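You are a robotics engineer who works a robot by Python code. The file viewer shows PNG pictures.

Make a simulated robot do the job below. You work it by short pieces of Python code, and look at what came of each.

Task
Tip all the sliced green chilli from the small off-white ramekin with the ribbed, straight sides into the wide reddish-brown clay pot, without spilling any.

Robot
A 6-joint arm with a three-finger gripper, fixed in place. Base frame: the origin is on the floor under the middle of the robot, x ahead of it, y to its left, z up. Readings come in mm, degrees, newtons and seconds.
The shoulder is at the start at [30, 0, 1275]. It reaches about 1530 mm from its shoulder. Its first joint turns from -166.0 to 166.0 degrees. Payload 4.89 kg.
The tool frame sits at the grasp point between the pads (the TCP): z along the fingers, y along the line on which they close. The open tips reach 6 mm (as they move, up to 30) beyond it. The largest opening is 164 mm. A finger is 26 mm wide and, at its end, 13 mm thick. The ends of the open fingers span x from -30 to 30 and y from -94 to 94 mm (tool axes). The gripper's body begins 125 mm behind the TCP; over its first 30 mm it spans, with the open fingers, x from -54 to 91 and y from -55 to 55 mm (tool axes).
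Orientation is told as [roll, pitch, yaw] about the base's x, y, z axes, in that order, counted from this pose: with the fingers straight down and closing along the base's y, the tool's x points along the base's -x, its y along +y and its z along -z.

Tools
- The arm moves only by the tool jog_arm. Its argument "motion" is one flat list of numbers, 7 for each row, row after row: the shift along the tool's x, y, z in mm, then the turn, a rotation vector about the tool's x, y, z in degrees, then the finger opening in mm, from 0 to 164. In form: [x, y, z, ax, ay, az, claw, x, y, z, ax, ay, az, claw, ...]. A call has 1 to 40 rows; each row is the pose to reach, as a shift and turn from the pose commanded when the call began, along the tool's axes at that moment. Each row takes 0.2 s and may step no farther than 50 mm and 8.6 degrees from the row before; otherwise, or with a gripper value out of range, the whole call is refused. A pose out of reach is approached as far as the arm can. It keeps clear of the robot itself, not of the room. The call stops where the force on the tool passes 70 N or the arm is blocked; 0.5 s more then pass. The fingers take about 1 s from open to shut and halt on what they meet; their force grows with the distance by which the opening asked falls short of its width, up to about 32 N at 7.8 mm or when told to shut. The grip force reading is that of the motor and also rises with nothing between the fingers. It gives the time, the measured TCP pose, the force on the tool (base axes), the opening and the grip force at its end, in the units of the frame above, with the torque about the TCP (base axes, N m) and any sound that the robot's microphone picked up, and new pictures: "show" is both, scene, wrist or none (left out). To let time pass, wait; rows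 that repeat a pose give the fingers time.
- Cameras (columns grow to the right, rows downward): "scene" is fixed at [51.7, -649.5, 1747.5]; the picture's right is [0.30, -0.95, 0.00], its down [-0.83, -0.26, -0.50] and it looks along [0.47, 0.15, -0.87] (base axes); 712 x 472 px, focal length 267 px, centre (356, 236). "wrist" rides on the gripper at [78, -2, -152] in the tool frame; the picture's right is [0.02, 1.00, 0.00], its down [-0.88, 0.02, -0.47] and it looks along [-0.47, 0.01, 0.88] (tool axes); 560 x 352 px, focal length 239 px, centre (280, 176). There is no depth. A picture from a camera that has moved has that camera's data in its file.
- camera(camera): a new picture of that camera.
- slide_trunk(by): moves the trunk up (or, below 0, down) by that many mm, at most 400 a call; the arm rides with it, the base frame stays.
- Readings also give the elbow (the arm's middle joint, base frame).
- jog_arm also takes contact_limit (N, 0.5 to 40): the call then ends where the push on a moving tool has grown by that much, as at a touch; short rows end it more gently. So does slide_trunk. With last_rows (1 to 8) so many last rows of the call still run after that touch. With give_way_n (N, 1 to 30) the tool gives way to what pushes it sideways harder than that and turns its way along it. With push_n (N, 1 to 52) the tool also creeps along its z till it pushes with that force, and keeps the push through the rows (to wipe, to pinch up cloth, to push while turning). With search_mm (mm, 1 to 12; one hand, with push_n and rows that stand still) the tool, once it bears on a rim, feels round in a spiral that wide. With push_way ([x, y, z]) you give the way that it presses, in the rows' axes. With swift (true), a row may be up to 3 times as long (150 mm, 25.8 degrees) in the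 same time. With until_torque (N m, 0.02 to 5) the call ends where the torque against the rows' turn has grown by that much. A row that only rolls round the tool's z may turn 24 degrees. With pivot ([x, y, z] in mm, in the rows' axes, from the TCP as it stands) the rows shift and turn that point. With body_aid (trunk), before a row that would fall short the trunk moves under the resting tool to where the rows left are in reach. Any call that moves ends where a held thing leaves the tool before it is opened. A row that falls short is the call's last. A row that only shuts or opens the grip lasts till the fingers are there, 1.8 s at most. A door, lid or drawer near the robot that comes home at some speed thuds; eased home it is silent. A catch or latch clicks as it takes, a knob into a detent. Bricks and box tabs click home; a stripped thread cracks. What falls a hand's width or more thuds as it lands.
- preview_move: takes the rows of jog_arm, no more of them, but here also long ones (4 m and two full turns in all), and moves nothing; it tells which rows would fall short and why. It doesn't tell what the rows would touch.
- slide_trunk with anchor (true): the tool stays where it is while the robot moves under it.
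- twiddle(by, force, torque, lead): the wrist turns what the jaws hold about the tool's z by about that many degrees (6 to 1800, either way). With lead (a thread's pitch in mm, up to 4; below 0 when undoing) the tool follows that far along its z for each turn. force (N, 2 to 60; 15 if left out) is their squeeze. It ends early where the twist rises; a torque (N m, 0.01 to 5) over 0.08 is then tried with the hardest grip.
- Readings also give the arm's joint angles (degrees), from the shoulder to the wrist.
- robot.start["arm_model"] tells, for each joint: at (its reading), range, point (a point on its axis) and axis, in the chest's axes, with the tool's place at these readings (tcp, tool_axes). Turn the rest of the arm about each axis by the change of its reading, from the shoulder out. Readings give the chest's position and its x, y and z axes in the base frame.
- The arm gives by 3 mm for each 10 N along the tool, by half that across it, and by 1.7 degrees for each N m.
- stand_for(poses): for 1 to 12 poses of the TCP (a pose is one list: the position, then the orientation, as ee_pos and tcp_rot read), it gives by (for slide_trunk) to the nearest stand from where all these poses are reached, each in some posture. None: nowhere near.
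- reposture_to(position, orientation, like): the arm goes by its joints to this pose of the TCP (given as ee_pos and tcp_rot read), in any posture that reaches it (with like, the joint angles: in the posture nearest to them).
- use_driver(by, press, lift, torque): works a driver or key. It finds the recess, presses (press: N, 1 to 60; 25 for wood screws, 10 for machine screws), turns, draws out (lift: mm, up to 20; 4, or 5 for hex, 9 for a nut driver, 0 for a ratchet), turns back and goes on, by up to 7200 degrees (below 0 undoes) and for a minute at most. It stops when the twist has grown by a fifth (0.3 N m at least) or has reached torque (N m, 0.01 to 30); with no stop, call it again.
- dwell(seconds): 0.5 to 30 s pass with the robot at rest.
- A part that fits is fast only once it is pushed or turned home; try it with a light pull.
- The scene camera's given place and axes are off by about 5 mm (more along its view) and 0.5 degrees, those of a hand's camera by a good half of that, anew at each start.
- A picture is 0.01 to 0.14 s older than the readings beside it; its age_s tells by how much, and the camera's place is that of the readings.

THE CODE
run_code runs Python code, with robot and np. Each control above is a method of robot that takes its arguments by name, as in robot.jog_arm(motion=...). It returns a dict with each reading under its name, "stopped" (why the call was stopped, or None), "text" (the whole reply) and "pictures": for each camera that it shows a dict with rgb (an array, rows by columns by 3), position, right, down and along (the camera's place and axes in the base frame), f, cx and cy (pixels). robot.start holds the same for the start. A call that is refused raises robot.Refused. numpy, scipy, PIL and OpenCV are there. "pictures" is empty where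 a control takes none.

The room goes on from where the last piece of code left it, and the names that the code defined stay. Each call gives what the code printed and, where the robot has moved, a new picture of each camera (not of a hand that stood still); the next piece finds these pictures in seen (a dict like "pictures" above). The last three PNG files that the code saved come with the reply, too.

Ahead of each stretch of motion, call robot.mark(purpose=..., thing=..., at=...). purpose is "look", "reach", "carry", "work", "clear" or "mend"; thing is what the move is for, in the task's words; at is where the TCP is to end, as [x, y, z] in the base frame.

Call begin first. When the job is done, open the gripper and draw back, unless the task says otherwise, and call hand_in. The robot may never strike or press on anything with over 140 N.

Request:
begin()

```text
The code runs in /workdir/runs/start0.
time_s: 0.0
ee_pos: [552.6, -117.0, 1325.6]
tcp_rot: [0.0, 0.0, -0.1]
wrist_force: [-0.5, 0.2, -0.1]
wrist_torque: [0.02, 0.03, 0.0]
opening: 163.6
grip_force: 0.1
joint angles: [12.6, -5.3, 0.0, 116.4, 0.0, 90.0, -12.6]
elbow: [-24.7, 11.5, 1865.7]
trunk travel left (down, up): [-322.0, 68.0]
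chest position: [0.1, -0.3, 1274.5]
chest axes: [[1.0, 0.0002, 0.0], [-0.0002, 1.0, 0.0], [0.0, 0.0, 1.0]]
at 0 s; pictures: scene, wrist
```

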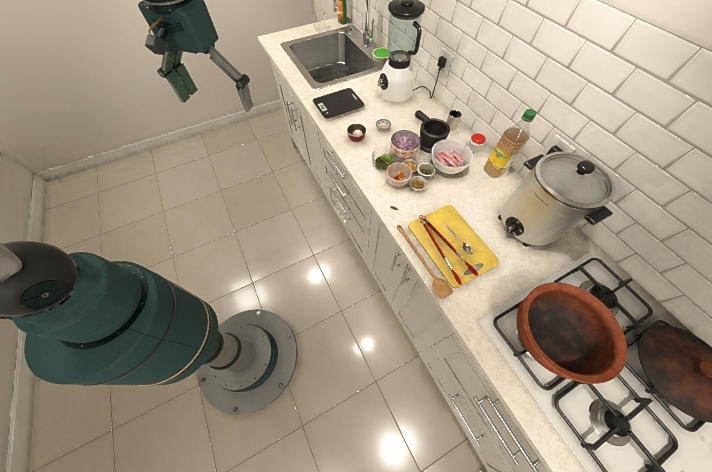

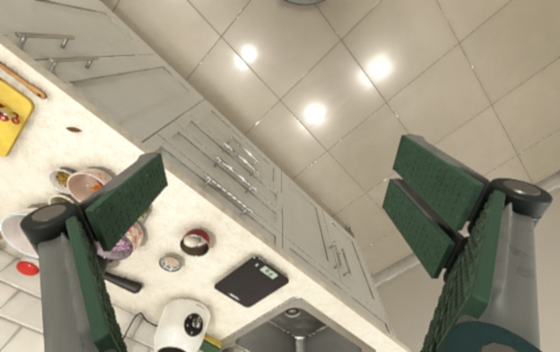

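```python
from PIL import Image
import json
s=robot.start
print({k:v for k,v in s.items() if k not in('pictures','text')})
for k,p in s['pictures'].items():
    print(k,{a:b for a,b in p.items() if a!='rgb'})
def crop(p,box,sc,name):
    im=Image.fromarray(np.asarray(p['rgb']).astype(np.uint8)).crop(box)
    im=im.resize((im.width*sc,im.height*sc),Image.BICUBIC); im.save(name)
P0=s['pictures']
crop(P0['scene'],(335,95,495,215),7,'a.png')
crop(P0['wrist'],(0,140,220,300),5,'b.png')
crop(P0['scene'],(470,240,712,472),4,'c.png')
```

```text
{'stopped': None, 'time_s': 0.0, 'ee_pos': [552.6, -117.0, 1325.6], 'tcp_rot': [0.0, 0.0, -0.1], 'wrist_force': [-0.5, 0.2, -0.1], 'wrist_torque': [0.02, 0.03, 0.0], 'opening': 163.6, 'grip_force': 0.1, 'joint angles': [12.6, -5.3, 0.0, 116.4, 0.0, 90.0, -12.6], 'elbow': [-24.7, 11.5, 1865.7], 'trunk travel left (down, up)': [-322.0, 68.0], 'chest position': [0.1, -0.3, 1274.5], 'chest axes': [[1.0, 0.0002, 0.0], [-0.0002, 1.0, 0.0], [0.0, 0.0, 1.0]], 'arm_model': {'at': [12.63, -5.32, 0.0, 116.41, 0.0, 90.0, -12.64], 'range': [[-164.0, 164.0], [-52.0, 84.0], [0.0, 0.0], [28.0, 167.0], [-164.0, 164.0], [-115.0, 115.0], [-172.0, 172.0]], 'point': [[30.0, 0.0, -178.0], [30.0, 0.0, 0.0], [13.9, 3.6, 177.1], [-23.7, 12.0, 590.2], [454.6, -95.1, 346.8], [552.1, -117.0, 346.8], [552.1, -117.0, 281.8]], 'axis': [[0.0, 0.0, -1.0], [0.0, 0.0, 0.0], [0.0, 0.0, 0.0], [0.0, 0.0, 0.0], [0.9758, -0.2186, 0.0], [0.2186, 0.9758, 0.0], [0.0, 0.0, -1.0]], 'slides': [False, False, False, False, False, False, False], 'tcp': [552.2, -117.0, 49.8], 'tool_axes': [[-1.0, -0.0002, 0.0], [-0.0002, 1.0, 0.0], [0.0, 0.0, -1.0]]}}
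scene {'position': array([  51.7, -649.5, 1747.5]), 'right': array([ 0.3037, -0.9528,  0.    ]), 'down': array([-0.8265, -0.2635, -0.4975]), 'along': array([ 0.474 ,  0.1511, -0.8675]), 'f': 267.1, 'cx': 356.0, 'cy': 236.0, 'age_s': 0.024}
wrist {'position': array([ 475.1, -118.5, 1477.5]), 'right': array([-0.0225,  0.9998, -0.0014]), 'down': array([0.8815, 0.0205, 0.4718]), 'along': array([ 0.4716,  0.0093, -0.8818]), 'f': 239.3, 'cx': 280.0, 'cy': 176.0, 'age_s': 0.032}
at 0 s; pictures: a.png, b.png, c.png
```

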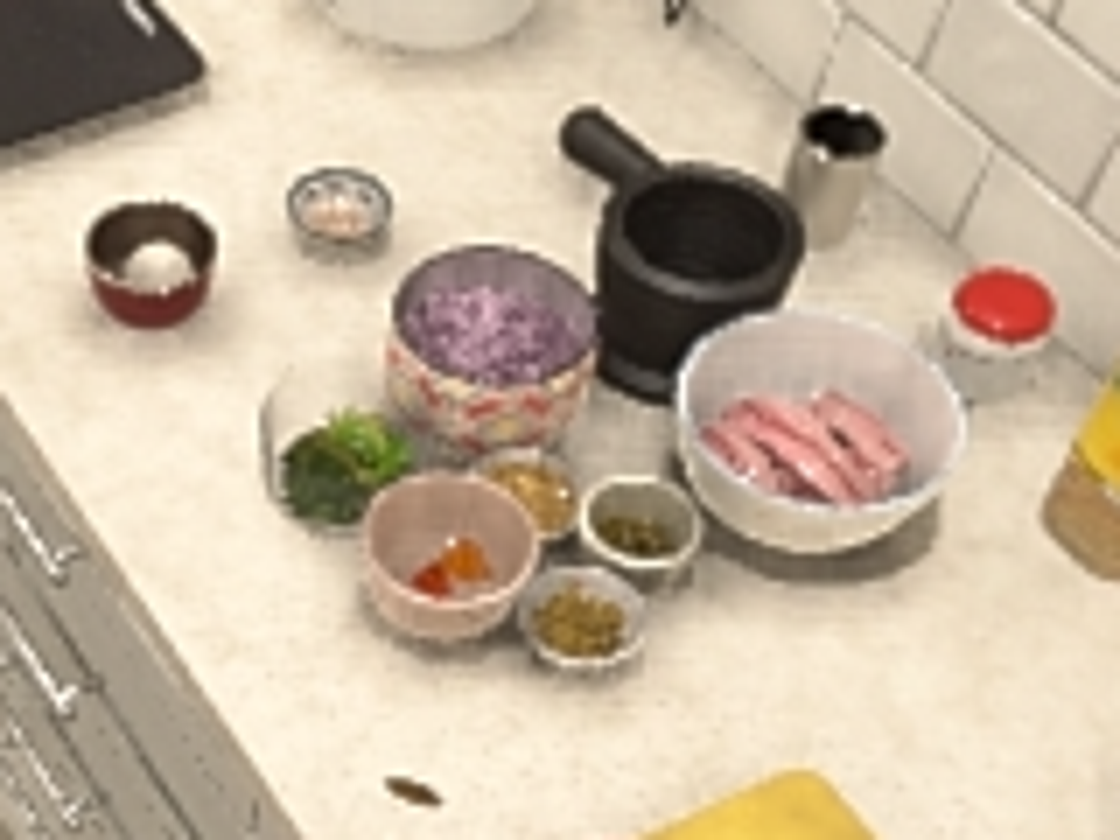

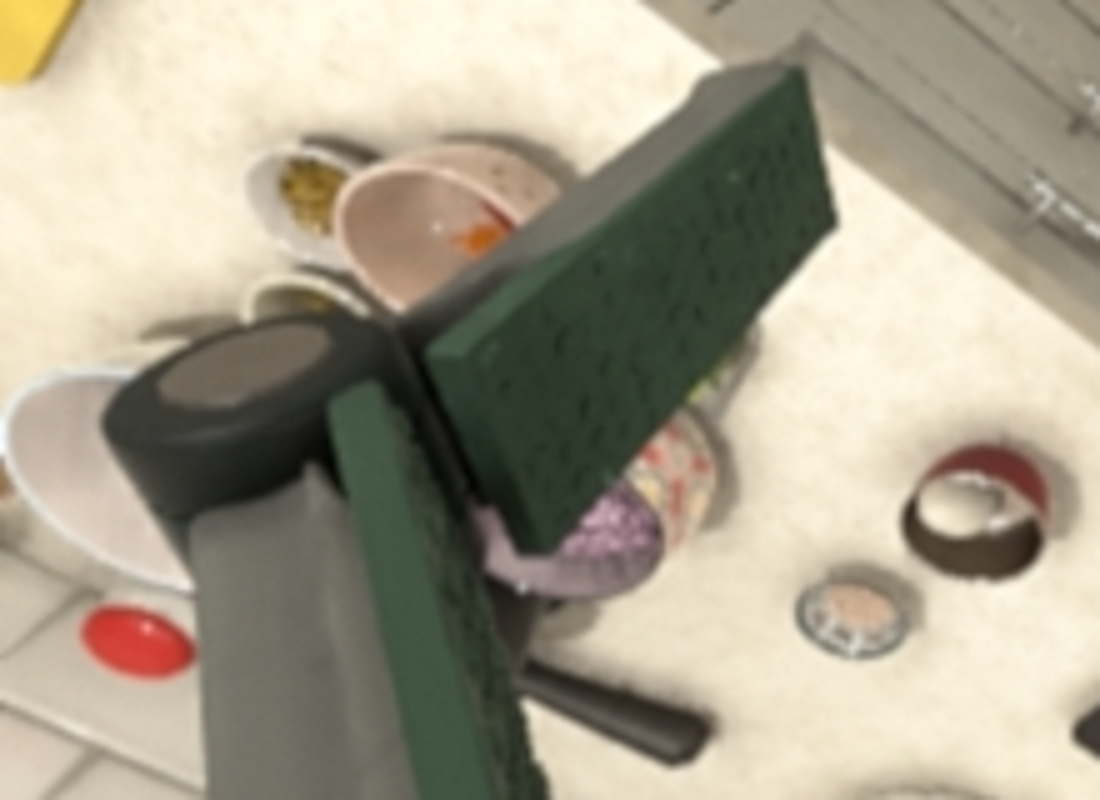

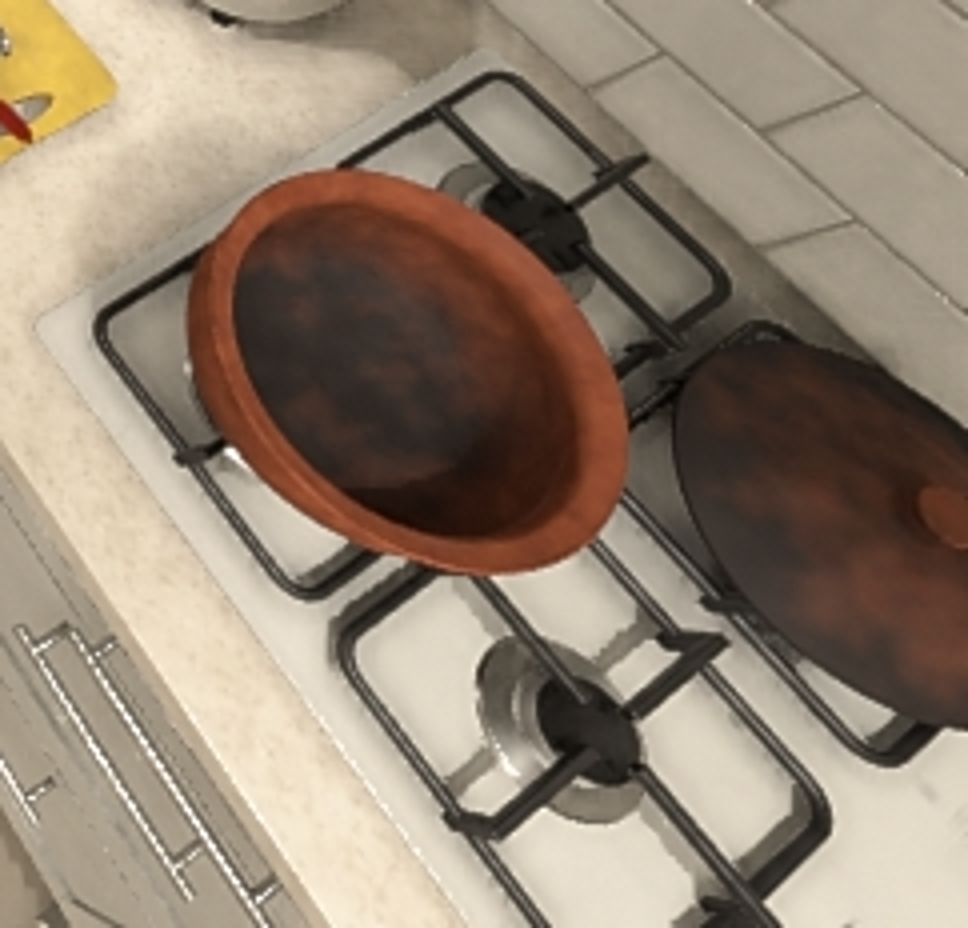

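```python
def ray(p,u,v):
    d=np.array(p['along'])+np.array(p['right'])*(u-p['cx'])/p['f']+np.array(p['down'])*(v-p['cy'])/p['f']
    return np.array(p['position'],float),d/np.linalg.norm(d)
def tri(obs):
    A=np.zeros((3,3));b=np.zeros(3);R=[]
    for p,u,v in obs:
        o,d=ray(p,u,v);M=np.eye(3)-np.outer(d,d);A+=M;b+=M@o;R.append((o,M))
    x=np.linalg.solve(A,b)
    return x.round(1),[round(np.linalg.norm(M@(x-o)),1) for o,M in R]
def onz(p,u,v,z):
    o,d=ray(p,u,v);return (o+d*(z-o[2])/d[2]).round(1)
def proj(p,X):
    X=np.asarray(X,float)-p['position'];z=X@p['along']
    return np.stack([p['cx']+p['f']*(X@p['right'])/z,p['cy']+p['f']*(X@p['down'])/z],-1)
S=P0['scene'];W=P0['wrist']
sa=lambda x,y:(S,335+x/7,95+y/7)
wb=lambda x,y:(W,x/5,140+y/5)
print('leaf',tri([sa(413,790),(W,74,129.5)]))
print('redlid',tri([sa(1004,302),wb(138,641)]))
print('small dish',tri([sa(340,205),wb(852,617)]))
print('red bowl',tri([sa(152,247),wb(972,525)]))
print('pink bowl',tri([sa(450,540),wb(430,245)]))
print('dish2',tri([sa(582,615),wb(315,210)]))
print('pestle',tri([sa(585,130),wb(685,735)]))
print('scale',tri([(S,339,103),(W,251,281)]))
```

```text
leaf (array([ 658.3, -605.2,  926.1]), [np.float64(2.0), np.float64(2.0)])
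redlid (array([1073.8, -860.6,  979.9]), [np.float64(2.5), np.float64(2.5)])
small dish (array([1082.9, -451.4,  945.1]), [np.float64(2.7), np.float64(2.7)])
red bowl (array([ 982.7, -355. ,  965.6]), [np.float64(2.6), np.float64(2.6)])
pink bowl (array([ 791.3, -587.8,  977.3]), [np.float64(1.5), np.float64(1.5)])
dish2 (array([ 790.7, -668.3,  945.6]), [np.float64(0.7), np.float64(0.7)])
pestle (array([1203.4, -588.4,  944.3]), [np.float64(5.0), np.float64(5.0)])
scale (array([1175.9, -202.4,  936. ]), [np.float64(5.9), np.float64(5.9)])
at 0 s; pictures: none, as the robot has not moved
```

```python
import cv2
def fitc(pts):
    pts=np.array(pts)[:,:2];A=np.c_[2*pts,np.ones(len(pts))];b=(pts**2).sum(1)
    s=np.linalg.lstsq(A,b,rcond=None)[0];r=np.sqrt(s[2]+s[0]**2+s[1]**2)
    return s[:2].round(1),round(r,1),np.round(np.linalg.norm(pts-s[:2],axis=1)-r,1)
for z in (950,960,970):
    print('ram',z,fitc([onz(*sa(x,y),z) for x,y in [(580,520),(640,476),(703,522),(642,569),(597,490),(687,553)]]))
print('dish2',fitc([onz(*sa(x,y),948) for x,y in [(517,612),(582,565),(648,618),(585,668)]]))
print('pink',fitc([onz(*sa(x,y),977) for x,y in [(362,540),(450,470),(540,540),(450,612)]]))
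print('meat',fitc([onz(*sa(x,y),990) for x,y in [(677,400),(800,308),(967,420),(830,517)]]))
print('ginger',fitc([onz(*sa(x,y),950) for x,y in [(475,470),(520,448),(578,490),(555,538)]]))
print('onion',fitc([onz(*sa(x,y),990) for x,y in [(392,315),(490,243),(598,320),(500,388)]]))
sc=lambda x,y:(S,470+x/4,240+y/4)
for z in (1000,1030,1060,1090):
    print('pot',z,fitc([onz(*sc(x,y),z) for x,y in [(340,168),(250,200),(205,290),(235,400),(330,510),(480,573),(590,530),(628,430),(590,310),(480,210)]]))
print('edge',[onz(S,u,v,920) for u,v in [(259,38),(335,152),(378,215),(470,357),(551,472)]])
print('wall',[onz(S,u,v,920) for u,v in [(438,102),(490,143),(595,245),(670,312)]])
# top view
def top(p,z,x0,x1,y0,y1,sc,name):
    xs=np.arange(x1,x0,-1/sc);ys=np.arange(y1,y0,-1/sc)
    Y,X=np.meshgrid(ys,xs);uv=proj(p,np.stack([X,Y,np.full_like(X,z)],-1)).astype(np.float32)
    im=cv2.remap(np.asarray(p['rgb']).astype(np.uint8),uv[...,0],uv[...,1],cv2.INTER_CUBIC)
    st=100 if sc<2 else 50
    for x in range(int(np.ceil(x0/st))*st,x1,st):
        r=int((x1-x)*sc);cv2.line(im,(0,r),(12,r),(255,0,0),1);cv2.putText(im,str(x),(14,r+4),0,.4,(255,0,0))
    for y in range(int(np.ceil(y0/st))*st,y1,st):
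        c=int((y1-y)*sc);cv2.line(im,(c,0),(c,12),(255,0,0),1);cv2.putText(im,str(y),(c-18,24),0,.4,(255,0,0))
    Image.fromarray(im).save(name)
top(S,920,-200,1300,-1600,0,0.7,'a.png')
```

```text
ram 950 (array([ 866.7, -687.3]), np.float64(34.8), array([ 0.2,  1.1,  0.5,  1.3, -1.5, -1.8]))
ram 960 (array([ 856.5, -686.8]), np.float64(34.4), array([ 0.2,  1.1,  0.5,  1.3, -1.4, -1.8]))
ram 970 (array([ 846.3, -686.3]), np.float64(34.0), array([ 0.2,  1.1,  0.4,  1.3, -1.4, -1.8]))
dish2 (array([ 789.1, -668.7]), np.float64(36.8), array([-0.6,  0.6, -0.6,  0.6]))
pink (array([ 794.3, -588.4]), np.float64(50.7), array([-1.7,  1.6, -1.7,  1.7]))
meat (array([ 942.4, -767.3]), np.float64(82.3), array([-1.1,  1. , -1. ,  1.1]))
ginger (array([ 866.7, -618.5]), np.float64(34.9), array([-2. ,  2.6, -2.6,  1.6]))
onion (array([ 963.2, -573.7]), np.float64(61.2), array([-0.8,  0.8, -0.8,  0.8]))
pot 1000 (array([  366.2, -1162.9]), np.float64(131.3), array([-2.1, -2.7,  1.8,  1.5,  0.8,  0.3, -4.1, -0.8,  4.6,  0.5]))
pot 1030 (array([  353.6, -1142.3]), np.float64(126.1), array([-2. , -2.5,  1.7,  1.4,  0.8,  0.3, -4. , -0.7,  4.5,  0.4]))
pot 1060 (array([  341. , -1121.7]), np.float64(120.8), array([-2. , -2.5,  1.6,  1.4,  0.8,  0.2, -3.8, -0.7,  4.3,  0.4]))
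pot 1090 (array([  328.4, -1101.1]), np.float64(115.5), array([-1.8, -2.4,  1.6,  1.3,  0.7,  0.3, -3.6, -0.7,  4.1,  0.4]))
edge [array([1671.8,  499.5,  920. ]), array([ 878., -290.,  920.]), array([ 615.1, -556.3,  920. ]), array([ 225.2, -933.4,  920. ]), array([   29.8, -1141.6,   920. ])]
wall [array([1366.6, -661.8,  920. ]), array([1141.2, -929.8,  920. ]), array([  723.5, -1314.2,   920. ]), array([  540.3, -1505.6,   920. ])]
at 0 s; pictures: a.png
```

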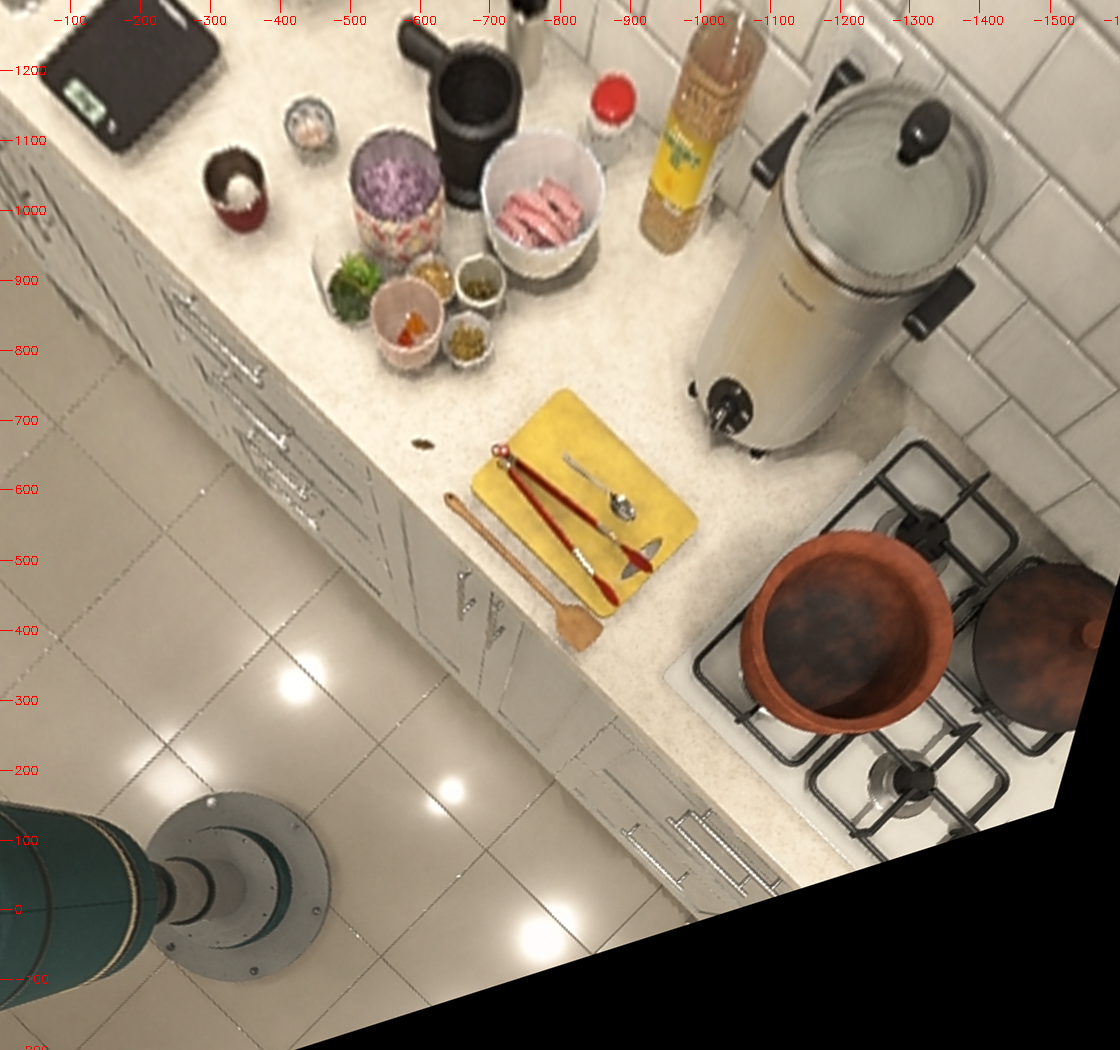

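```python
def avg(cam,n=8):
    ps=[robot.camera(camera=cam)['pictures'][cam] for _ in range(n)]
    p=dict(ps[-1]);p['rgb']=np.mean([np.asarray(q['rgb'],float) for q in ps],0);return p
S=avg('scene');W=avg('wrist')
def crop(p,box,sc,name,circ=(),pts=(),lines=()):
    a=np.asarray(p['rgb']).astype(np.float32)[box[1]:box[3],box[0]:box[2]]
    a=np.clip(cv2.resize(a,None,fx=sc,fy=sc,interpolation=cv2.INTER_LANCZOS4),0,255).astype(np.uint8).copy()
    for c in circ:
        t=np.linspace(0,2*np.pi,60);X=np.c_[c[0]+c[3]*np.cos(t),c[1]+c[3]*np.sin(t),np.full(60,c[2])]
        for u,v in (proj(p,X)-box[:2])*sc: cv2.circle(a,(int(u),int(v)),1,(0,0,255),-1)
    for X in pts:
        u,v=(proj(p,X)-box[:2])*sc;cv2.circle(a,(int(u),int(v)),2,(255,0,0),-1)
    for L in lines:
        uv=((proj(p,np.array(L))-box[:2])*sc).astype(np.int32);cv2.polylines(a,[uv],False,(255,0,255),1)
    Image.fromarray(a).save(name)
crop(S,(395,150,450,200),18,'a.png')
crop(W,(30,155,100,215),15,'b.png')
print(robot.start['arm_model'])
```

```text
{'at': [12.63, -5.32, 0.0, 116.41, 0.0, 90.0, -12.64], 'range': [[-164.0, 164.0], [-52.0, 84.0], [0.0, 0.0], [28.0, 167.0], [-164.0, 164.0], [-115.0, 115.0], [-172.0, 172.0]], 'point': [[30.0, 0.0, -178.0], [30.0, 0.0, 0.0], [13.9, 3.6, 177.1], [-23.7, 12.0, 590.2], [454.6, -95.1, 346.8], [552.1, -117.0, 346.8], [552.1, -117.0, 281.8]], 'axis': [[0.0, 0.0, -1.0], [0.0, 0.0, 0.0], [0.0, 0.0, 0.0], [0.0, 0.0, 0.0], [0.9758, -0.2186, 0.0], [0.2186, 0.9758, 0.0], [0.0, 0.0, -1.0]], 'slides': [False, False, False, False, False, False, False], 'tcp': [552.2, -117.0, 49.8], 'tool_axes': [[-1.0, -0.0002, 0.0], [-0.0002, 1.0, 0.0], [0.0, 0.0, -1.0]]}
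at 0 s; pictures: a.png, b.png
```

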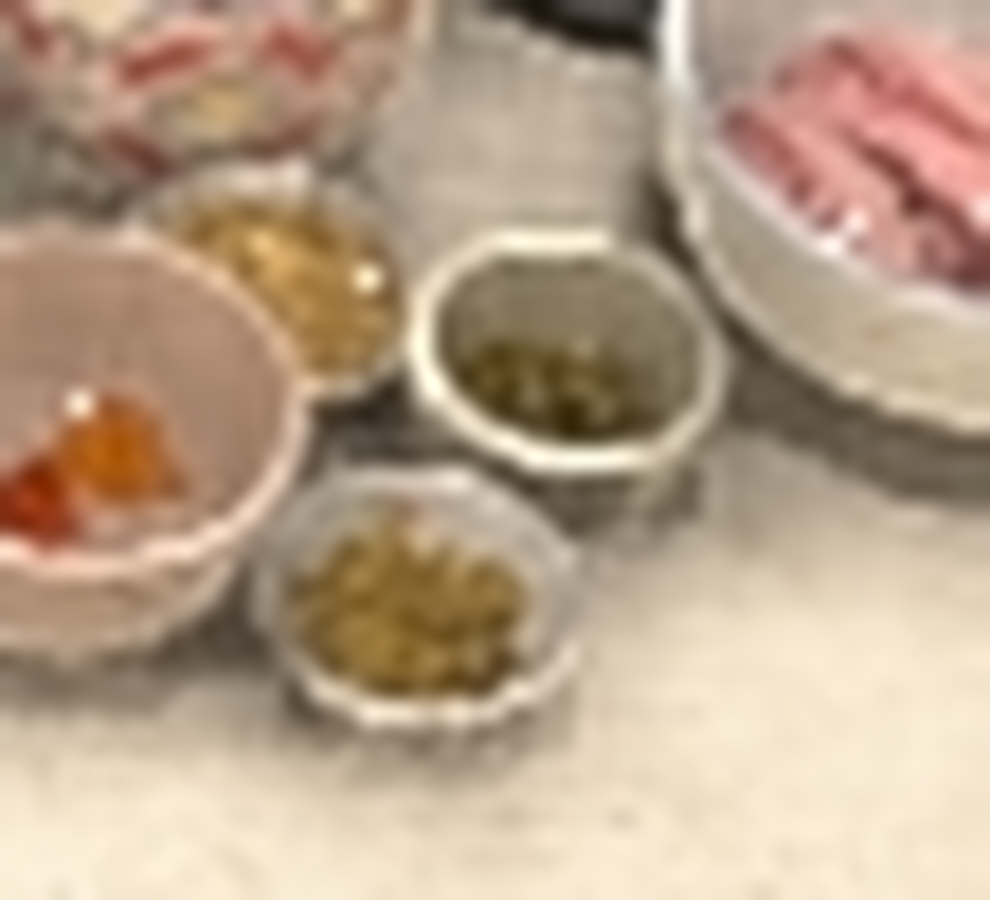

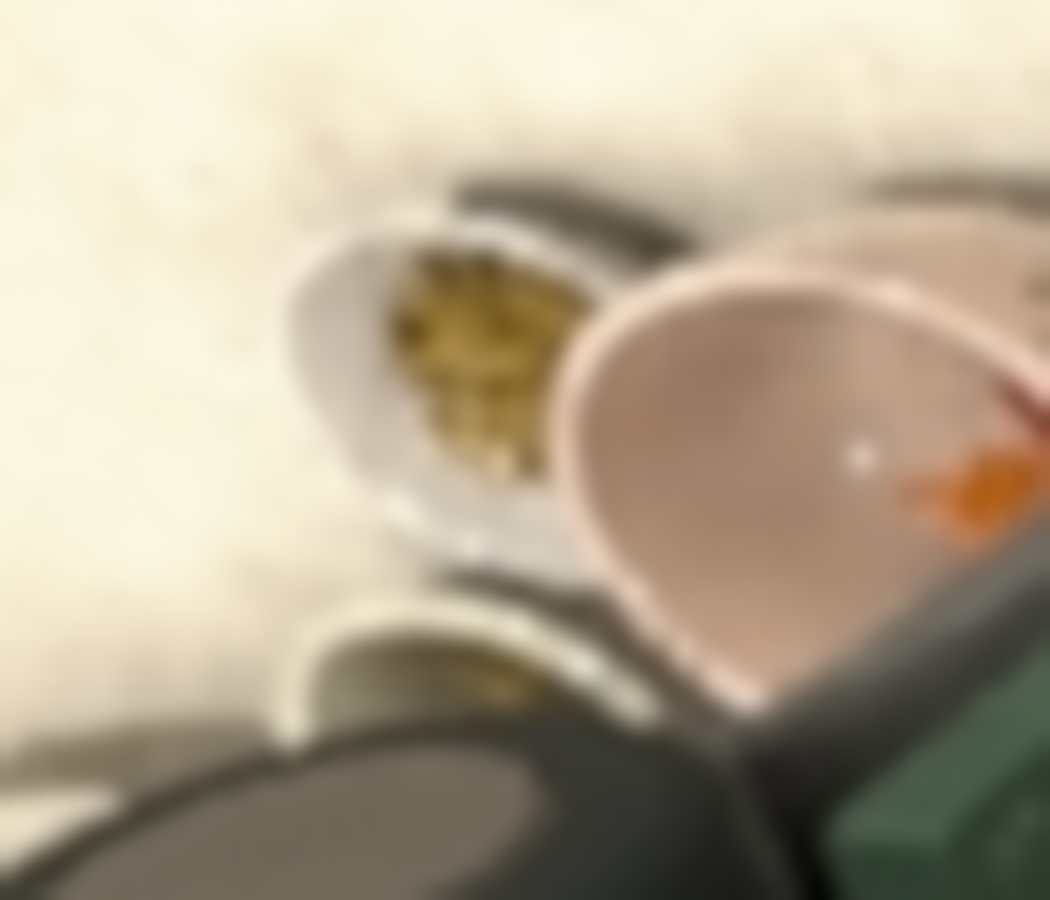

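```python
from scipy.optimize import least_squares
from scipy.spatial.transform import Rotation as Rot, Slerp
def fit3(obs,x0):
    def res(c):
        r=[]
        t=np.linspace(0,2*np.pi,1441);X=np.c_[c[0]+c[3]*np.cos(t),c[1]+c[3]*np.sin(t),np.full(len(t),c[2])]
        for p,uvs in obs:
            q=proj(p,X)
            for uv in uvs:
                i=min(np.argmin(((q-uv)**2).sum(1)),len(t)-2);d=q[i+1]-q[i];d/=np.linalg.norm(d)
                r.append(d[0]*(uv[1]-q[i,1])-d[1]*(uv[0]-q[i,0]))
        return np.array(r)
    s=least_squares(res,x0,diff_step=1e-5);return s.x.round(1),round(float(np.sqrt((s.fun**2).mean())),2)
U=lambda box,sc,l:np.array(l)/sc+box
A=lambda l:(S,U((395,150),18,l));B=lambda l:(W,U((30,155),15,l))
ramS=A([(415,340),(450,272),(550,240),(650,268),(718,360),(680,435),(590,462),(480,425)])
ramW=B([(290,735),(305,650),(360,613),(430,605),(510,622),(580,662),(645,712)])
print('ram',fit3([ramS,ramW],[856,-687,960,33]))
d2S=A([(255,590),(300,500),(410,470),(520,505),(582,600),(540,690),(430,720),(320,690)])
d2W=B([(285,330),(320,250),(420,212),(520,240),(600,285),(330,440),(400,515),(480,560),(570,585)])
print('d2',fit3([d2S,d2W],[790,-668,946,36]))
print([onz(S,395+x/18,150+y/18,920) for x,y in [(600,540),(650,520),(685,480)]])
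```

```text
ram (array([ 858.2, -686. ,  957.1,   33.7]), 0.31)
d2 (array([ 792.7, -668.5,  942.3,   35.8]), 0.28)
[array([ 842.7, -705.5,  920. ]), array([ 852. , -715.3,  920. ]), array([ 866.3, -720.8,  920. ])]
at 0 s; pictures: none, as the robot has not moved
```

```python
R0=np.array([[-1,0,0],[0,1,0],[0,0,-1.]])
def Rof(rpy): return Rot.from_euler('xyz',rpy,degrees=True).as_matrix()@R0
def rpyof(R): return Rot.from_matrix(R@R0.T).as_euler('xyz',degrees=True)
def tool_on(p,st,u,v,ax,val):
    R=Rof(st['tcp_rot']);o,d=ray(p,u,v);o=R.T@(o-st['ee_pos']);d=R.T@d
    return (o+d*(val-o[ax])/d[ax]).round(1)
for x,y in [(803,65),(835,220),(462,355),(557,545)]: print(tool_on(W,robot.start,x/5,140+y/5,1,-82))
for u,v in [(405,135),(394,167),(390,180),(383,207),(486,186),(460,231),(453,241),(433,277)]: print(tool_on(W,robot.start,u,v,1,82))
crop(W,(0,190,70,270),12,'a.png')
crop(S,(365,110,485,200),10,'b.png')
crop(S,(120,0,270,120),7,'c.png')
```

```text
[ 12.2 -82.   -0.2]
[-11.8 -82.   -1.1]
[ 12.9 -82.  -67.2]
[-11.1 -82.  -65.8]
[28.8 82.   0.5]
[ 4.  82.   3.2]
[-7.  82.   3.7]
[-31.  82.   3.]
[ 30.7  82.  -69.1]
[  6.   82.  -67.5]
[ -1.   82.  -66.5]
[-27.7  82.  -65.1]
at 0 s; pictures: a.png, b.png, c.png
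```

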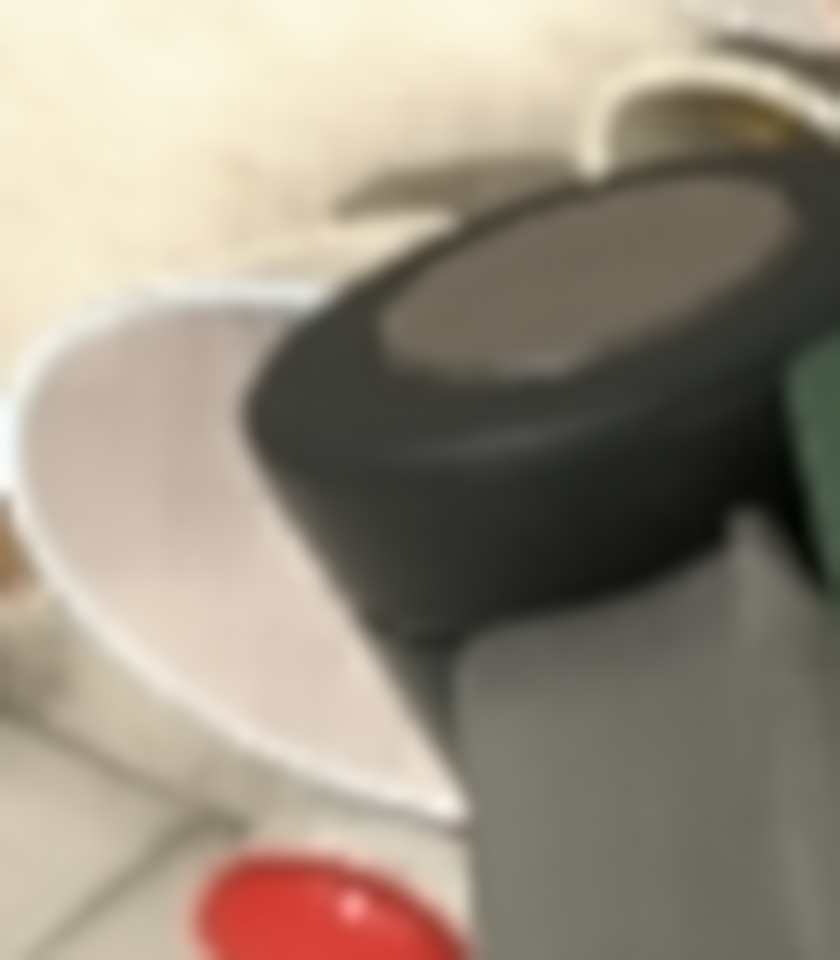

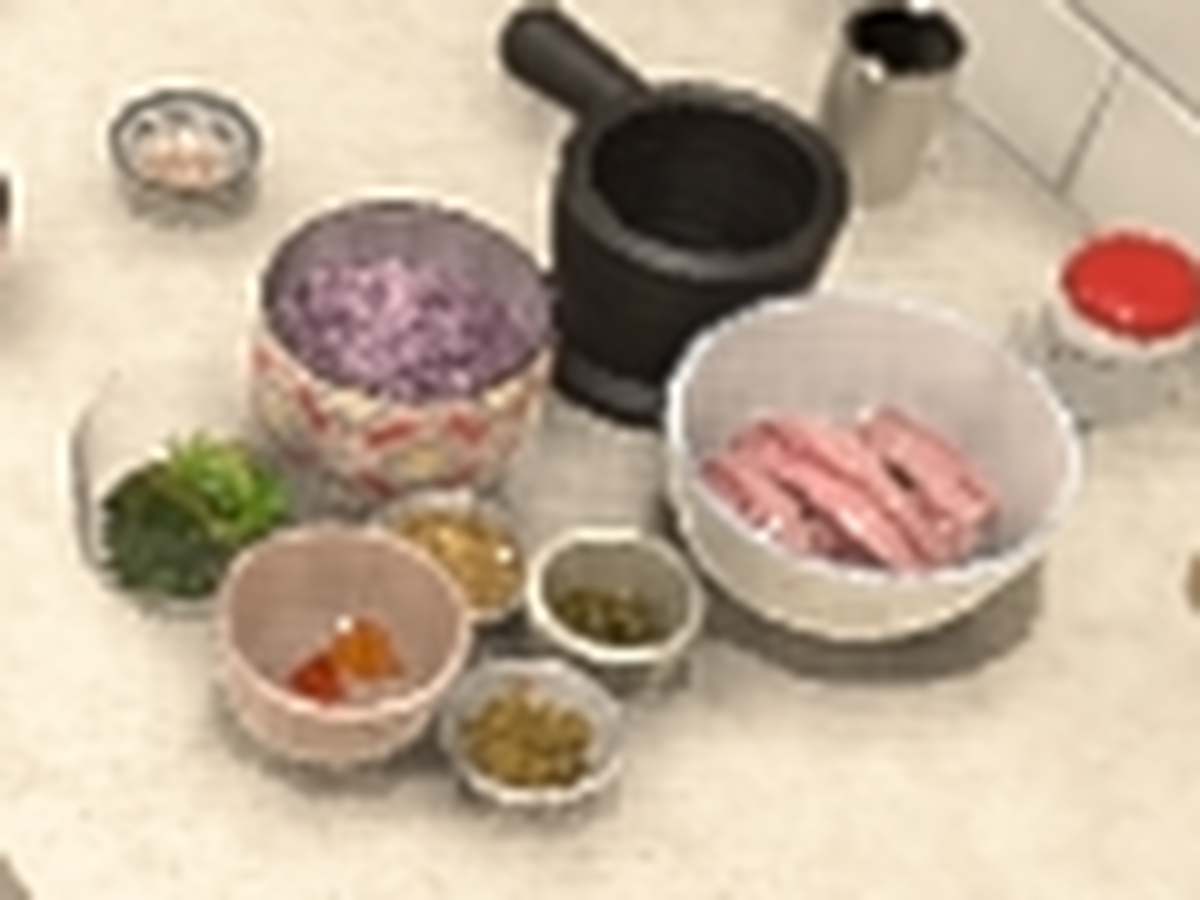

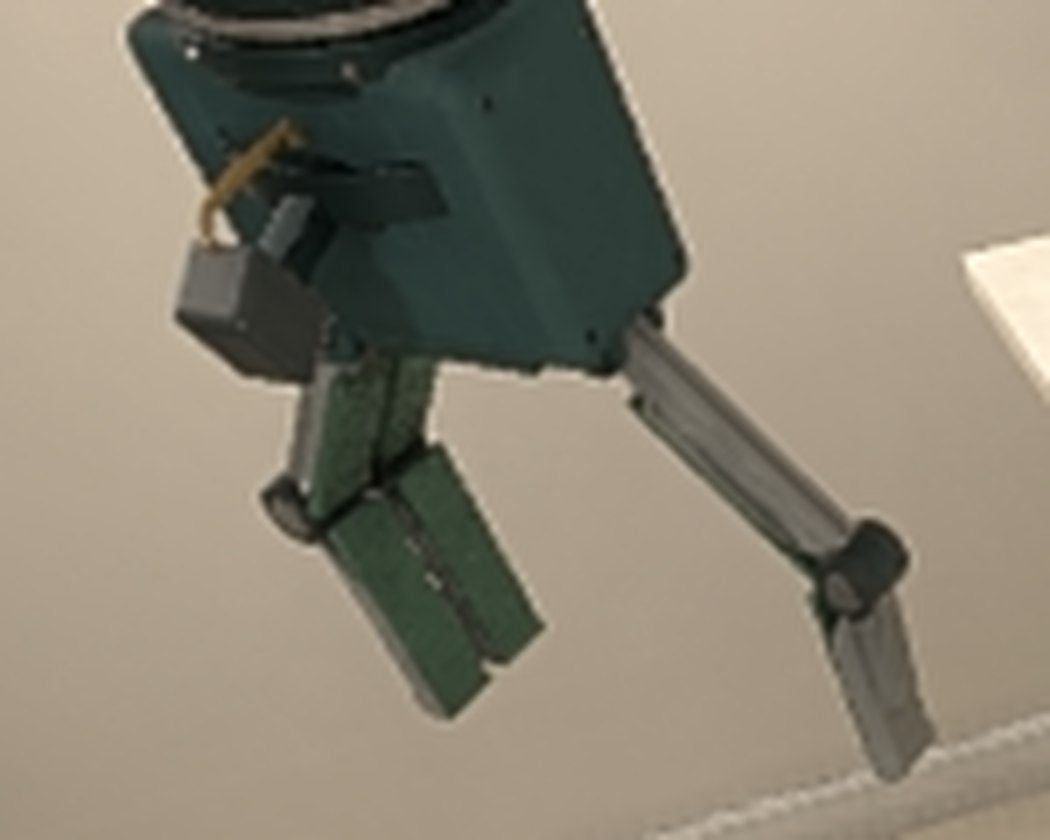

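```python
A2=lambda l:(S,U((365,110),10,l));B2=lambda l:(W,U((0,190),12,l))
print('meat',fit3([A2([(672,430),(700,350),(780,300),(880,295),(990,345),(1060,420),(1072,480),(1020,555),(920,582),(800,560),(710,500)]),B2([(320,300),(220,292),(100,320),(25,400),(18,500),(60,595),(160,690),(300,770),(450,815)])],[942,-767,990,82]))
gS=A([(130,220),(180,180),(260,163),(340,185),(400,245),(412,310),(385,365),(320,398)])
for z in (936,942,950): print('ginger',z,fitc([onz(S,u,v,z) for u,v in gS[1]]))
print('pink',fit3([A2([(218,610),(250,550),(330,522),(420,550),(470,620),(440,690),(350,718),(260,685)]),B([(555,430),(590,330),(700,272),(800,268),(900,292),(1000,340),(585,545),(660,635),(740,695)])],[794,-588,977,50]))
def Rg(yaw,lean):
    # lean>0: body leans to direction 'yaw', camera on top
    return Rot.from_euler('z',yaw,degrees=True).as_matrix()@Rot.from_euler('y',lean,degrees=True).as_matrix()@R0
print(Rg(135,40).round(2))
# kinematics
am=robot.start['arm_model'];at=np.array(am['at']);pt=np.array(am['point']);ax=np.array(am['axis']);ax[1]=ax[3]=ax[5]
ax[4]=np.array([0.9758,-0.2186,0])
def fk(q,chest=(0.1,-0.3,1275.5),full=False):
    R=np.eye(3);t=np.zeros(3);P=[]
    for i in (0,1,3,4,5,6):
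        P.append(R@pt[i]+t+chest)
        r=Rot.from_rotvec(np.radians(q[i]-at[i])*ax[i]/np.linalg.norm(ax[i])).as_matrix()
        t=R@(pt[i]-r@pt[i])+t;R=R@r
    o=(R@np.array(am['tcp'])+t+chest,R@np.array(am['tool_axes']).T)
    return o+(P,) if full else o
def ik(p,R,q0):
    idx=[0,1,3,4,5,6]
    def f(x):
        q=np.zeros(7);q[idx]=x;a,b=fk(q)
        return np.r_[a-p,300*Rot.from_matrix(b@R.T).as_rotvec()]
    s=least_squares(f,np.array(q0,float)[idx]);q=np.zeros(7);q[idx]=s.x;return q.round(1),round(s.cost,2)
for yaw in (110,120,130,135,145,155,165):
    for lean in (30,45):
        print(yaw,lean,ik(np.array([850,-680,970]),Rg(yaw,lean),[40,40,0,90,0,30,-(yaw+40)]))
```

```text
meat (array([ 938.6, -765.9,  993.1,   78.7]), 0.34)
ginger 936 (array([ 881.3, -617.1]), np.float64(35.8), array([-1.3, -0.2,  1.5,  1. , -1.2, -1.4,  0.3,  1.3]))
ginger 942 (array([ 875.2, -617.4]), np.float64(35.6), array([-1.3, -0.2,  1.5,  1. , -1.2, -1.4,  0.3,  1.3]))
ginger 950 (array([ 867. , -617.7]), np.float64(35.2), array([-1.3, -0.2,  1.5,  0.9, -1.2, -1.4,  0.2,  1.3]))
pink (array([ 798.1, -587.1,  971.7,   49.6]), 0.34)
[[ 0.54 -0.71  0.45]
 [-0.54 -0.71 -0.45]
 [ 0.64  0.   -0.77]]
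110 30 (array([  35.1,   51. ,    0. ,   79. ,  -22.6,   48.1, -133.3]), np.float64(0.0))
110 45 (array([  32.8,   50.7,    0. ,   85.4,  -46.8,   35.9, -111. ]), np.float64(0.0))
120 30 (array([  36.5,   50.1,    0. ,   80.8,  -16.8,   43.6, -147. ]), np.float64(0.0))
120 45 (array([  34.9,   49.5,    0. ,   88. ,  -40.7,   27.4, -124.2]), np.float64(0.0))
130 30 (array([  38. ,   49.5,    0. ,   81.9,   -9.2,   40.6, -162.6]), np.float64(0.0))
130 45 (array([  37.1,   48.8,    0. ,   89.5,  -26.6,   20.6, -145.7]), np.float64(0.0))
135 30 (array([  38.8,   49.4,    0. ,   82.2,   -4.8,   39.8, -170.9]), np.float64(0.0))
135 45 (array([  38.4,   48.6,    0. ,   89.9,  -15.1,   18.4, -161. ]), np.float64(0.0))
145 30 (array([  40.4,   49.3,    0. ,   82.2,    4.2,   39.7, -187.9]), np.float64(0.0))
145 45 (array([  40.8,   48.6,    0. ,   90. ,   13.2,   18.2, -196.7]), np.float64(0.0))
155 30 (array([  42. ,   49.7,    0. ,   81.5,   12.7,   41.7, -204.4]), np.float64(0.0))
155 45 (array([  43.2,   49. ,    0. ,   89. ,   34.1,   23.2, -224.9]), np.float64(0.0))
165 30 (array([  43.5,   50.4,    0. ,   80.1,   19.6,   45.3, -219.2]), np.float64(0.0))
165 45 (array([  45.4,   50. ,    0. ,   87. ,   44. ,   31. , -242.2]), np.float64(0.0))
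at 0 s; pictures: none, as the robot has not moved
```

```python
ZC=914
OBS={'d2':(792.7,-668.5,942.3,37.5),'ging':(875,-617.5,942.3,37.5),'meat':(938.6,-765.9,993,81),'pink':(798,-587,972,51.5),'onion':(963,-574,992,63)}
RAM=np.array([858.2,-686,957.])
def obs_pts():
    P=[];N=[]
    t=np.linspace(0,2*np.pi,120,endpoint=False)
    for k,(x,y,z,r) in OBS.items():
        for f,g in ((1,1),(.95,.75),(.87,.5),(.7,.25),(.7,.95),(.4,.95)):
            P.append(np.c_[x+r*f*np.cos(t),y+r*f*np.sin(t),np.full(len(t),ZC+(z-ZC)*g)]);N+=[k]*len(t)
    return np.vstack(P),np.array(N)
OP,ON=obs_pts()
TIP=29
def boxes(op):
    h=op/2
    return [((-13,-h-14,-42),(13,-h,TIP)),((-30,h,-42),(30,h+14,TIP)),((-15,-h-24,-125),(15,-h,-36)),((-32,h,-125),(32,h+24,-36)),((-54,-55,-250),(91,55,-125))]
def clear(p,R,op):
    Q=(OP-p)@R;best=(1e9,None)
    for lo,hi in boxes(op):
        d=np.linalg.norm(np.maximum(np.maximum(np.array(lo)-Q,Q-np.array(hi)),0),axis=1);i=d.argmin()
        if d[i]<best[0]:best=(d[i],ON[i])
        zmin=min((p+R@np.array([a,b,c]))[2] for a in (lo[0],hi[0]) for b in (lo[1],hi[1]) for c in (lo[2],hi[2]))
        if zmin-ZC<best[0]:best=(zmin-ZC,'counter')
    return best
def contact(p,R):
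    zs=np.arange(ZC+2,RAM[2],.5);Q=(np.c_[np.full(len(zs),RAM[0]),np.full(len(zs),RAM[1]),zs]-p)@R
    ok=(Q[:,2]<TIP-2)&(Q[:,2]>-38)
    return .5*(ok&(abs(Q[:,0])<12)).sum(),.5*(ok&(abs(Q[:,0])>5)&(abs(Q[:,0])<29)).sum()
for yaw in (100,110,115,120,125,130,135,145,155,165):
    out=[]
    for lean in (20,30,40,50):
        R=Rg(yaw,lean);u=np.array([np.cos(np.radians(yaw)),np.sin(np.radians(yaw)),0]);b=(0,)
        for du in range(-10,30,3):
            for z in range(945,990,2):
                p=np.r_[RAM[:2],z]+u*du;c=contact(p,R)
                if min(c)<=b[0]:continue
                cl=clear(p,R,84)
                if cl[0]>4:b=(min(c),c,du,z,str(cl[1]))
        out.append((lean,[float(x) for x in b[1]] if len(b)>1 else None,b[2:]))
    print(yaw,out)
```

```text
100 [(20, None, ()), (30, None, ()), (40, None, ()), (50, None, ())]
110 [(20, [3.0, 3.0], (-1, 983, 'd2')), (30, None, ()), (40, None, ()), (50, None, ())]
115 [(20, [3.0, 3.0], (-1, 983, 'd2')), (30, None, ()), (40, None, ()), (50, None, ())]
120 [(20, [3.0, 3.0], (-1, 983, 'd2')), (30, None, ()), (40, None, ()), (50, None, ())]
125 [(20, [2.0, 2.0], (2, 983, 'd2')), (30, None, ()), (40, None, ()), (50, None, ())]
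130 [(20, [1.0, 1.0], (-1, 985, 'd2')), (30, [1.5, 25.0], (-7, 967, 'd2')), (40, [1.5, 26.5], (-4, 969, 'd2')), (50, [0.5, 23.0], (-1, 971, 'd2'))]
135 [(20, [7.0, 7.0], (-1, 979, 'd2')), (30, [5.0, 8.0], (2, 979, 'ging')), (40, [6.0, 6.5], (8, 979, 'd2')), (50, [4.0, 26.5], (-4, 965, 'd2'))]
145 [(20, [8.0, 8.0], (2, 977, 'ging')), (30, [8.0, 8.0], (5, 977, 'ging')), (40, [8.0, 8.5], (8, 977, 'meat')), (50, [7.0, 7.0], (14, 975, 'ging'))]
155 [(20, [3.5, 3.5], (14, 977, 'ging')), (30, None, ()), (40, None, ()), (50, [7.0, 7.0], (14, 975, 'ging'))]
165 [(20, [2.5, 2.5], (17, 977, 'ging')), (30, None, ()), (40, None, ()), (50, None, ())]
at 0 s; pictures: none, as the robot has not moved
```

```python
CMD={'p':np.array(robot.start['ee_pos'],float),'R':Rof(robot.start['tcp_rot']),'op':164.}
def rows_of(poses):
    out=[];lp,lR=CMD['p'],CMD['R'];m=[0,0]
    for p,R,op in poses:
        m[0]=max(m[0],np.linalg.norm(p-lp));m[1]=max(m[1],np.degrees(Rot.from_matrix(lR.T@R).magnitude()));lp,lR=p,R
        out+=list(CMD['R'].T@(p-CMD['p']))+list(Rot.from_matrix(CMD['R'].T@R).as_rotvec(degrees=True))+[op]
    return [round(float(x),3) for x in out],np.round(m,1)
def run(poses,**kw):
    rows,m=rows_of(poses);r=robot.jog_arm(motion=rows,**kw)
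    if r['stopped']: CMD.update(p=np.array(r['ee_pos'],float),R=Rof(r['tcp_rot']))
    else: CMD.update(p=np.array(poses[-1][0],float),R=poses[-1][1],op=poses[-1][2])
    print(r['text']);print('cmd',CMD['p'].round(1),rpyof(CMD['R']).round(1));return r
def ease(n,a=.2):
    t=(np.arange(n)+.5)/n;v=np.minimum(1,np.minimum(t,1-t)/a);return np.cumsum(v)/v.sum()
Rpre=Rg(148,45);ppre=np.array([768,-630,1105.])
q1,_=ik(ppre,Rpre,[42,40,0,100,20,20,155]);print(q1)
poses=[]
for s in ease(33,.17):
    p,R=fk(at+(q1-at)*s);poses.append((p,R,164+(88-164)*min(1,s*1.2)))
for p,R,o in poses[::4]:print(p.round(),rpyof(R).round(),round(o))
rows,m=rows_of(poses);print(m)
print(robot.preview_move(motion=rows)['text'])
```

```text
[ 42.8  32.7   0.  102.   19.7  23.1 154.1]
[ 554. -118. 1325.] [ 0. -0. -1.] 164
[ 589. -142. 1308.] [  2.  -3. -16.] 157
[ 650. -196. 1278.] [  8.  -7. -46.] 143
[ 702. -260. 1247.] [ 17.  -5. -76.] 130
[ 743. -335. 1216.] [  24.    4. -105.] 117
[ 770. -418. 1184.] [  26.   16. -134.] 103
[ 781. -508. 1151.] [  22.   31. -163.] 90
[ 775. -597. 1118.] [  8.  42. 163.] 88
[ 768. -630. 1105.] [  0.  45. 148.] 88
[25.   7.9]
would fall short: row 27, 28, 29, 30, 31, 32, 33 (row 27: joint 6 at its end (1 is at the shoulder); short by 4.0 mm and 32.0 degrees; another posture of the arm reaches the last pose; with body_aid the robot looks for a place from which the rows are in reach)
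at 0 s; pictures: scene, wrist
```

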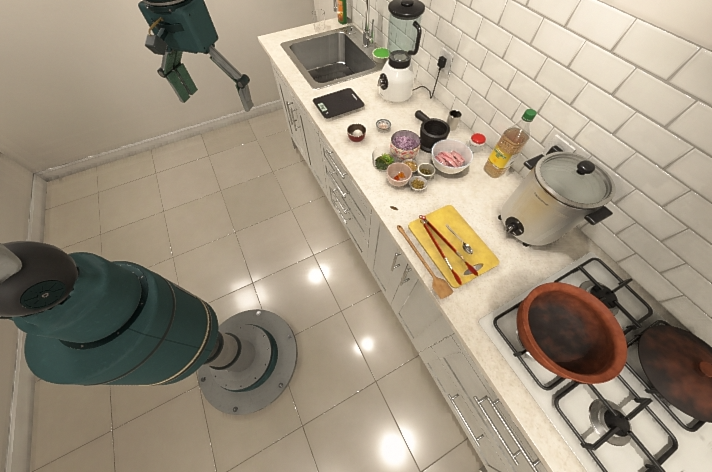

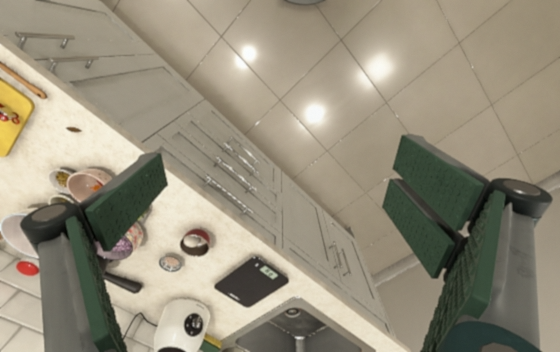

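```python
def pv(poses):
    return robot.preview_move(motion=rows_of(poses)[0])['text']
p0=CMD['p']
print(pv([(p0,Rg(-10*i,0),100) for i in range(1,25)]))
print(pv([(p0,Rg(10*i,0),100) for i in range(1,25)]))
print(pv([(p0,Rg(-12.6,5*i),100) for i in range(1,15)]))
print(pv([(ppre,Rg(-40,5*i),100) for i in range(1,15)]))
print(pv([(ppre,Rg(-10*i,0),100) for i in range(1,25)]))
print(pv([(ppre,Rg(10*i,0),100) for i in range(1,25)]))
print(pv(poses[:26]),pv(poses[:27]))
print([(i+1,rpyof(poses[i][1]).round()) for i in range(22,33)])
```

```text
would fall short: row 19, 20 (row 19: joint 6 at its end (1 is at the shoulder); short by 2.0 mm and 10.0 degrees; another posture of the arm reaches the last pose; with body_aid the robot looks for a place from which the rows are in reach)
would fall short: row 17 (row 17: joint 6 at its end (1 is at the shoulder); short by 1.0 mm and 10.0 degrees; another posture of the arm reaches the last pose; with body_aid the robot looks for a place from which the rows are in reach)
would fall short: row 6, 7, 8, 9, 10, 11, 12, 13, 14 (row 6: joint 5 at its end (1 is at the shoulder); short by 0.0 mm and 5.0 degrees; no clear posture reaches the last pose from here; with body_aid the robot looks for a place from which the rows are in reach)
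would fall short: row 6, 7, 8, 9, 10, 11, 12, 13, 14 (row 6: joint 5 at its end (1 is at the shoulder); short by 0.0 mm and 5.0 degrees; no clear posture reaches the last pose from here; with body_aid the robot looks for a place from which the rows are in reach)
would fall short: row 19, 20, 21, 22, 23 (row 19: joint 6 at its end (1 is at the shoulder); short by 2.0 mm and 38.0 degrees; another posture of the arm reaches the last pose; with body_aid the robot looks for a place from which the rows are in reach)
would fall short: row 14, 15, 16, 17, 18 (row 14: joint 6 at its end (1 is at the shoulder); short by 1.0 mm and 8.0 degrees; another posture of the arm reaches the last pose; with body_aid the robot looks for a place from which the rows are in reach)
every row is in reach would fall short: row 27 (row 27: joint 6 at its end (1 is at the shoulder); short by 4.0 mm and 32.0 degrees; another posture of the arm reaches the last pose; with body_aid the robot looks for a place from which the rows are in reach)
[(23, array([  25.,   24., -148.])), (24, array([  24.,   27., -156.])), (25, array([  22.,   31., -163.])), (26, array([  19.,   34., -172.])), (27, array([ 16.,  37., 180.])), (28, array([ 12.,  40., 171.])), (29, array([  8.,  42., 163.])), (30, array([  5.,  44., 156.])), (31, array([  2.,  44., 152.])), (32, array([  1.,  45., 149.])), (33, array([  0.,  45., 148.]))]
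at 0 s; pictures: scene, wrist
```

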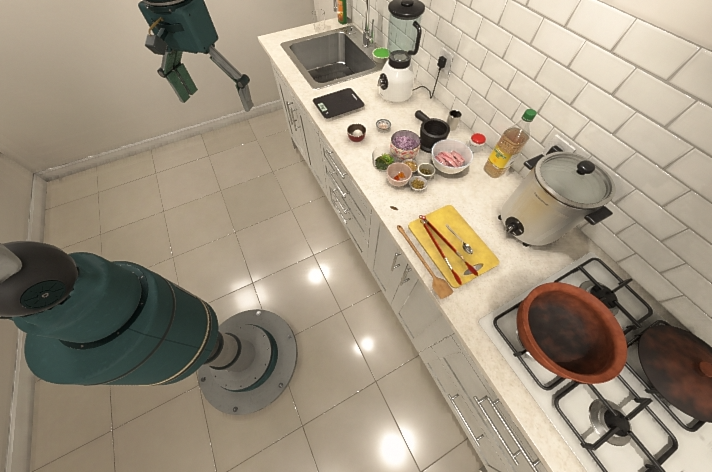

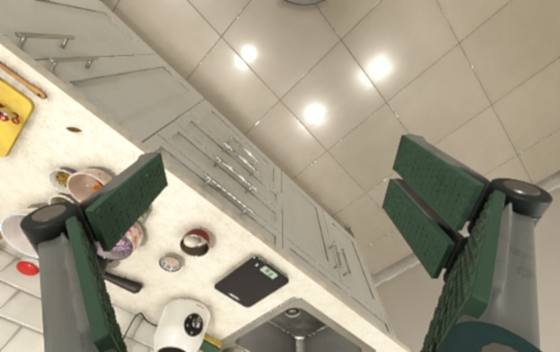

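```python
def fk(q,cz=1275.5,full=False):
    Rz=Rot.from_euler('z',-q[0],degrees=True).as_matrix();a,b=np.radians([q[1],q[3]])
    sh=np.array([30.1,-.3,cz]);el=sh+Rz@np.array([592.8*np.sin(a),0,592.8*np.cos(a)])
    w=el+Rz@np.array([547.3*np.sin(b)+100,0,547.3*np.cos(b)])
    R=Rz@Rot.from_euler('XYZ',[q[4],q[5]-90,-q[6]],degrees=True).as_matrix()@R0
    p=w+297*R[:,2]
    return (p,R,el,w) if full else (p,R)
print(fk(at))
def rows_of(poses):
    out=[];lp,lR=CMD['p'],CMD['R'];m=[0,0];lv=np.zeros(3)
    for p,R,op in poses:
        m[0]=max(m[0],np.linalg.norm(p-lp));m[1]=max(m[1],np.degrees(Rot.from_matrix(lR.T@R).magnitude()));lp,lR=p,R
        v=Rot.from_matrix(CMD['R'].T@R).as_rotvec(degrees=True);n=np.linalg.norm(v)
        if n>90:
            v2=v*(n-360)/n
            if np.linalg.norm(v2-lv)<np.linalg.norm(v-lv):v=v2
        lv=v
        out+=list(CMD['R'].T@(p-CMD['p']))+list(v)+[op]
    return [round(float(x),3) for x in out],np.round(m,1)
for yaw in (130,135,140,143,145,148,155): print(yaw,ik(np.array([850,-680,975]),Rg(yaw,45),[42,40,0,130,5,45,320-yaw]))
q1,_=ik(ppre,Rpre,[42,40,0,130,20,45,155]);print(q1)
poses=[]
for s in ease(33,.17):
    p,R=fk(at+(q1-at)*s);poses.append((p0+(ppre-p0)*s,R,164+(88-164)*min(1,s*1.2)))
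rows,m=rows_of(poses);print(m)
print(pv(poses))
```

```text
(array([ 552.3662759 , -117.32749848, 1325.3120613 ]), array([[-9.99999985e-01, -1.74532924e-04,  0.00000000e+00],
       [-1.74532924e-04,  9.99999985e-01,  0.00000000e+00],
       [ 0.00000000e+00,  0.00000000e+00, -1.00000000e+00]]))
130 (array([ 37.1,  51.4,   0. , 147.3, -12.5,  46.4, 197.9]), np.float64(0.0))
135 (array([ 38.4,  51.2,   0. , 147.5,  -6.6,  45.4, 189.4]), np.float64(0.0))
140 (array([ 39.6,  51.2,   0. , 147.6,  -0.4,  45. , 180.6]), np.float64(0.0))
143 (array([ 40.3,  51.2,   0. , 147.6,   3.3,  45.1, 175.3]), np.float64(0.0))
145 (array([ 40.8,  51.2,   0. , 147.5,   5.8,  45.3, 171.8]), np.float64(0.0))
148 (array([ 41.5,  51.3,   0. , 147.4,   9.4,  45.8, 166.6]), np.float64(0.0))
155 (array([ 43.2,  51.6,   0. , 146.9,  17.3,  47.8, 155.1]), np.float64(0.0))
[ 42.8  35.3   0.  144.2  10.6  46.  164.9]
[21.8  7.8]
every row is in reach
at 0 s; pictures: scene, wrist
```

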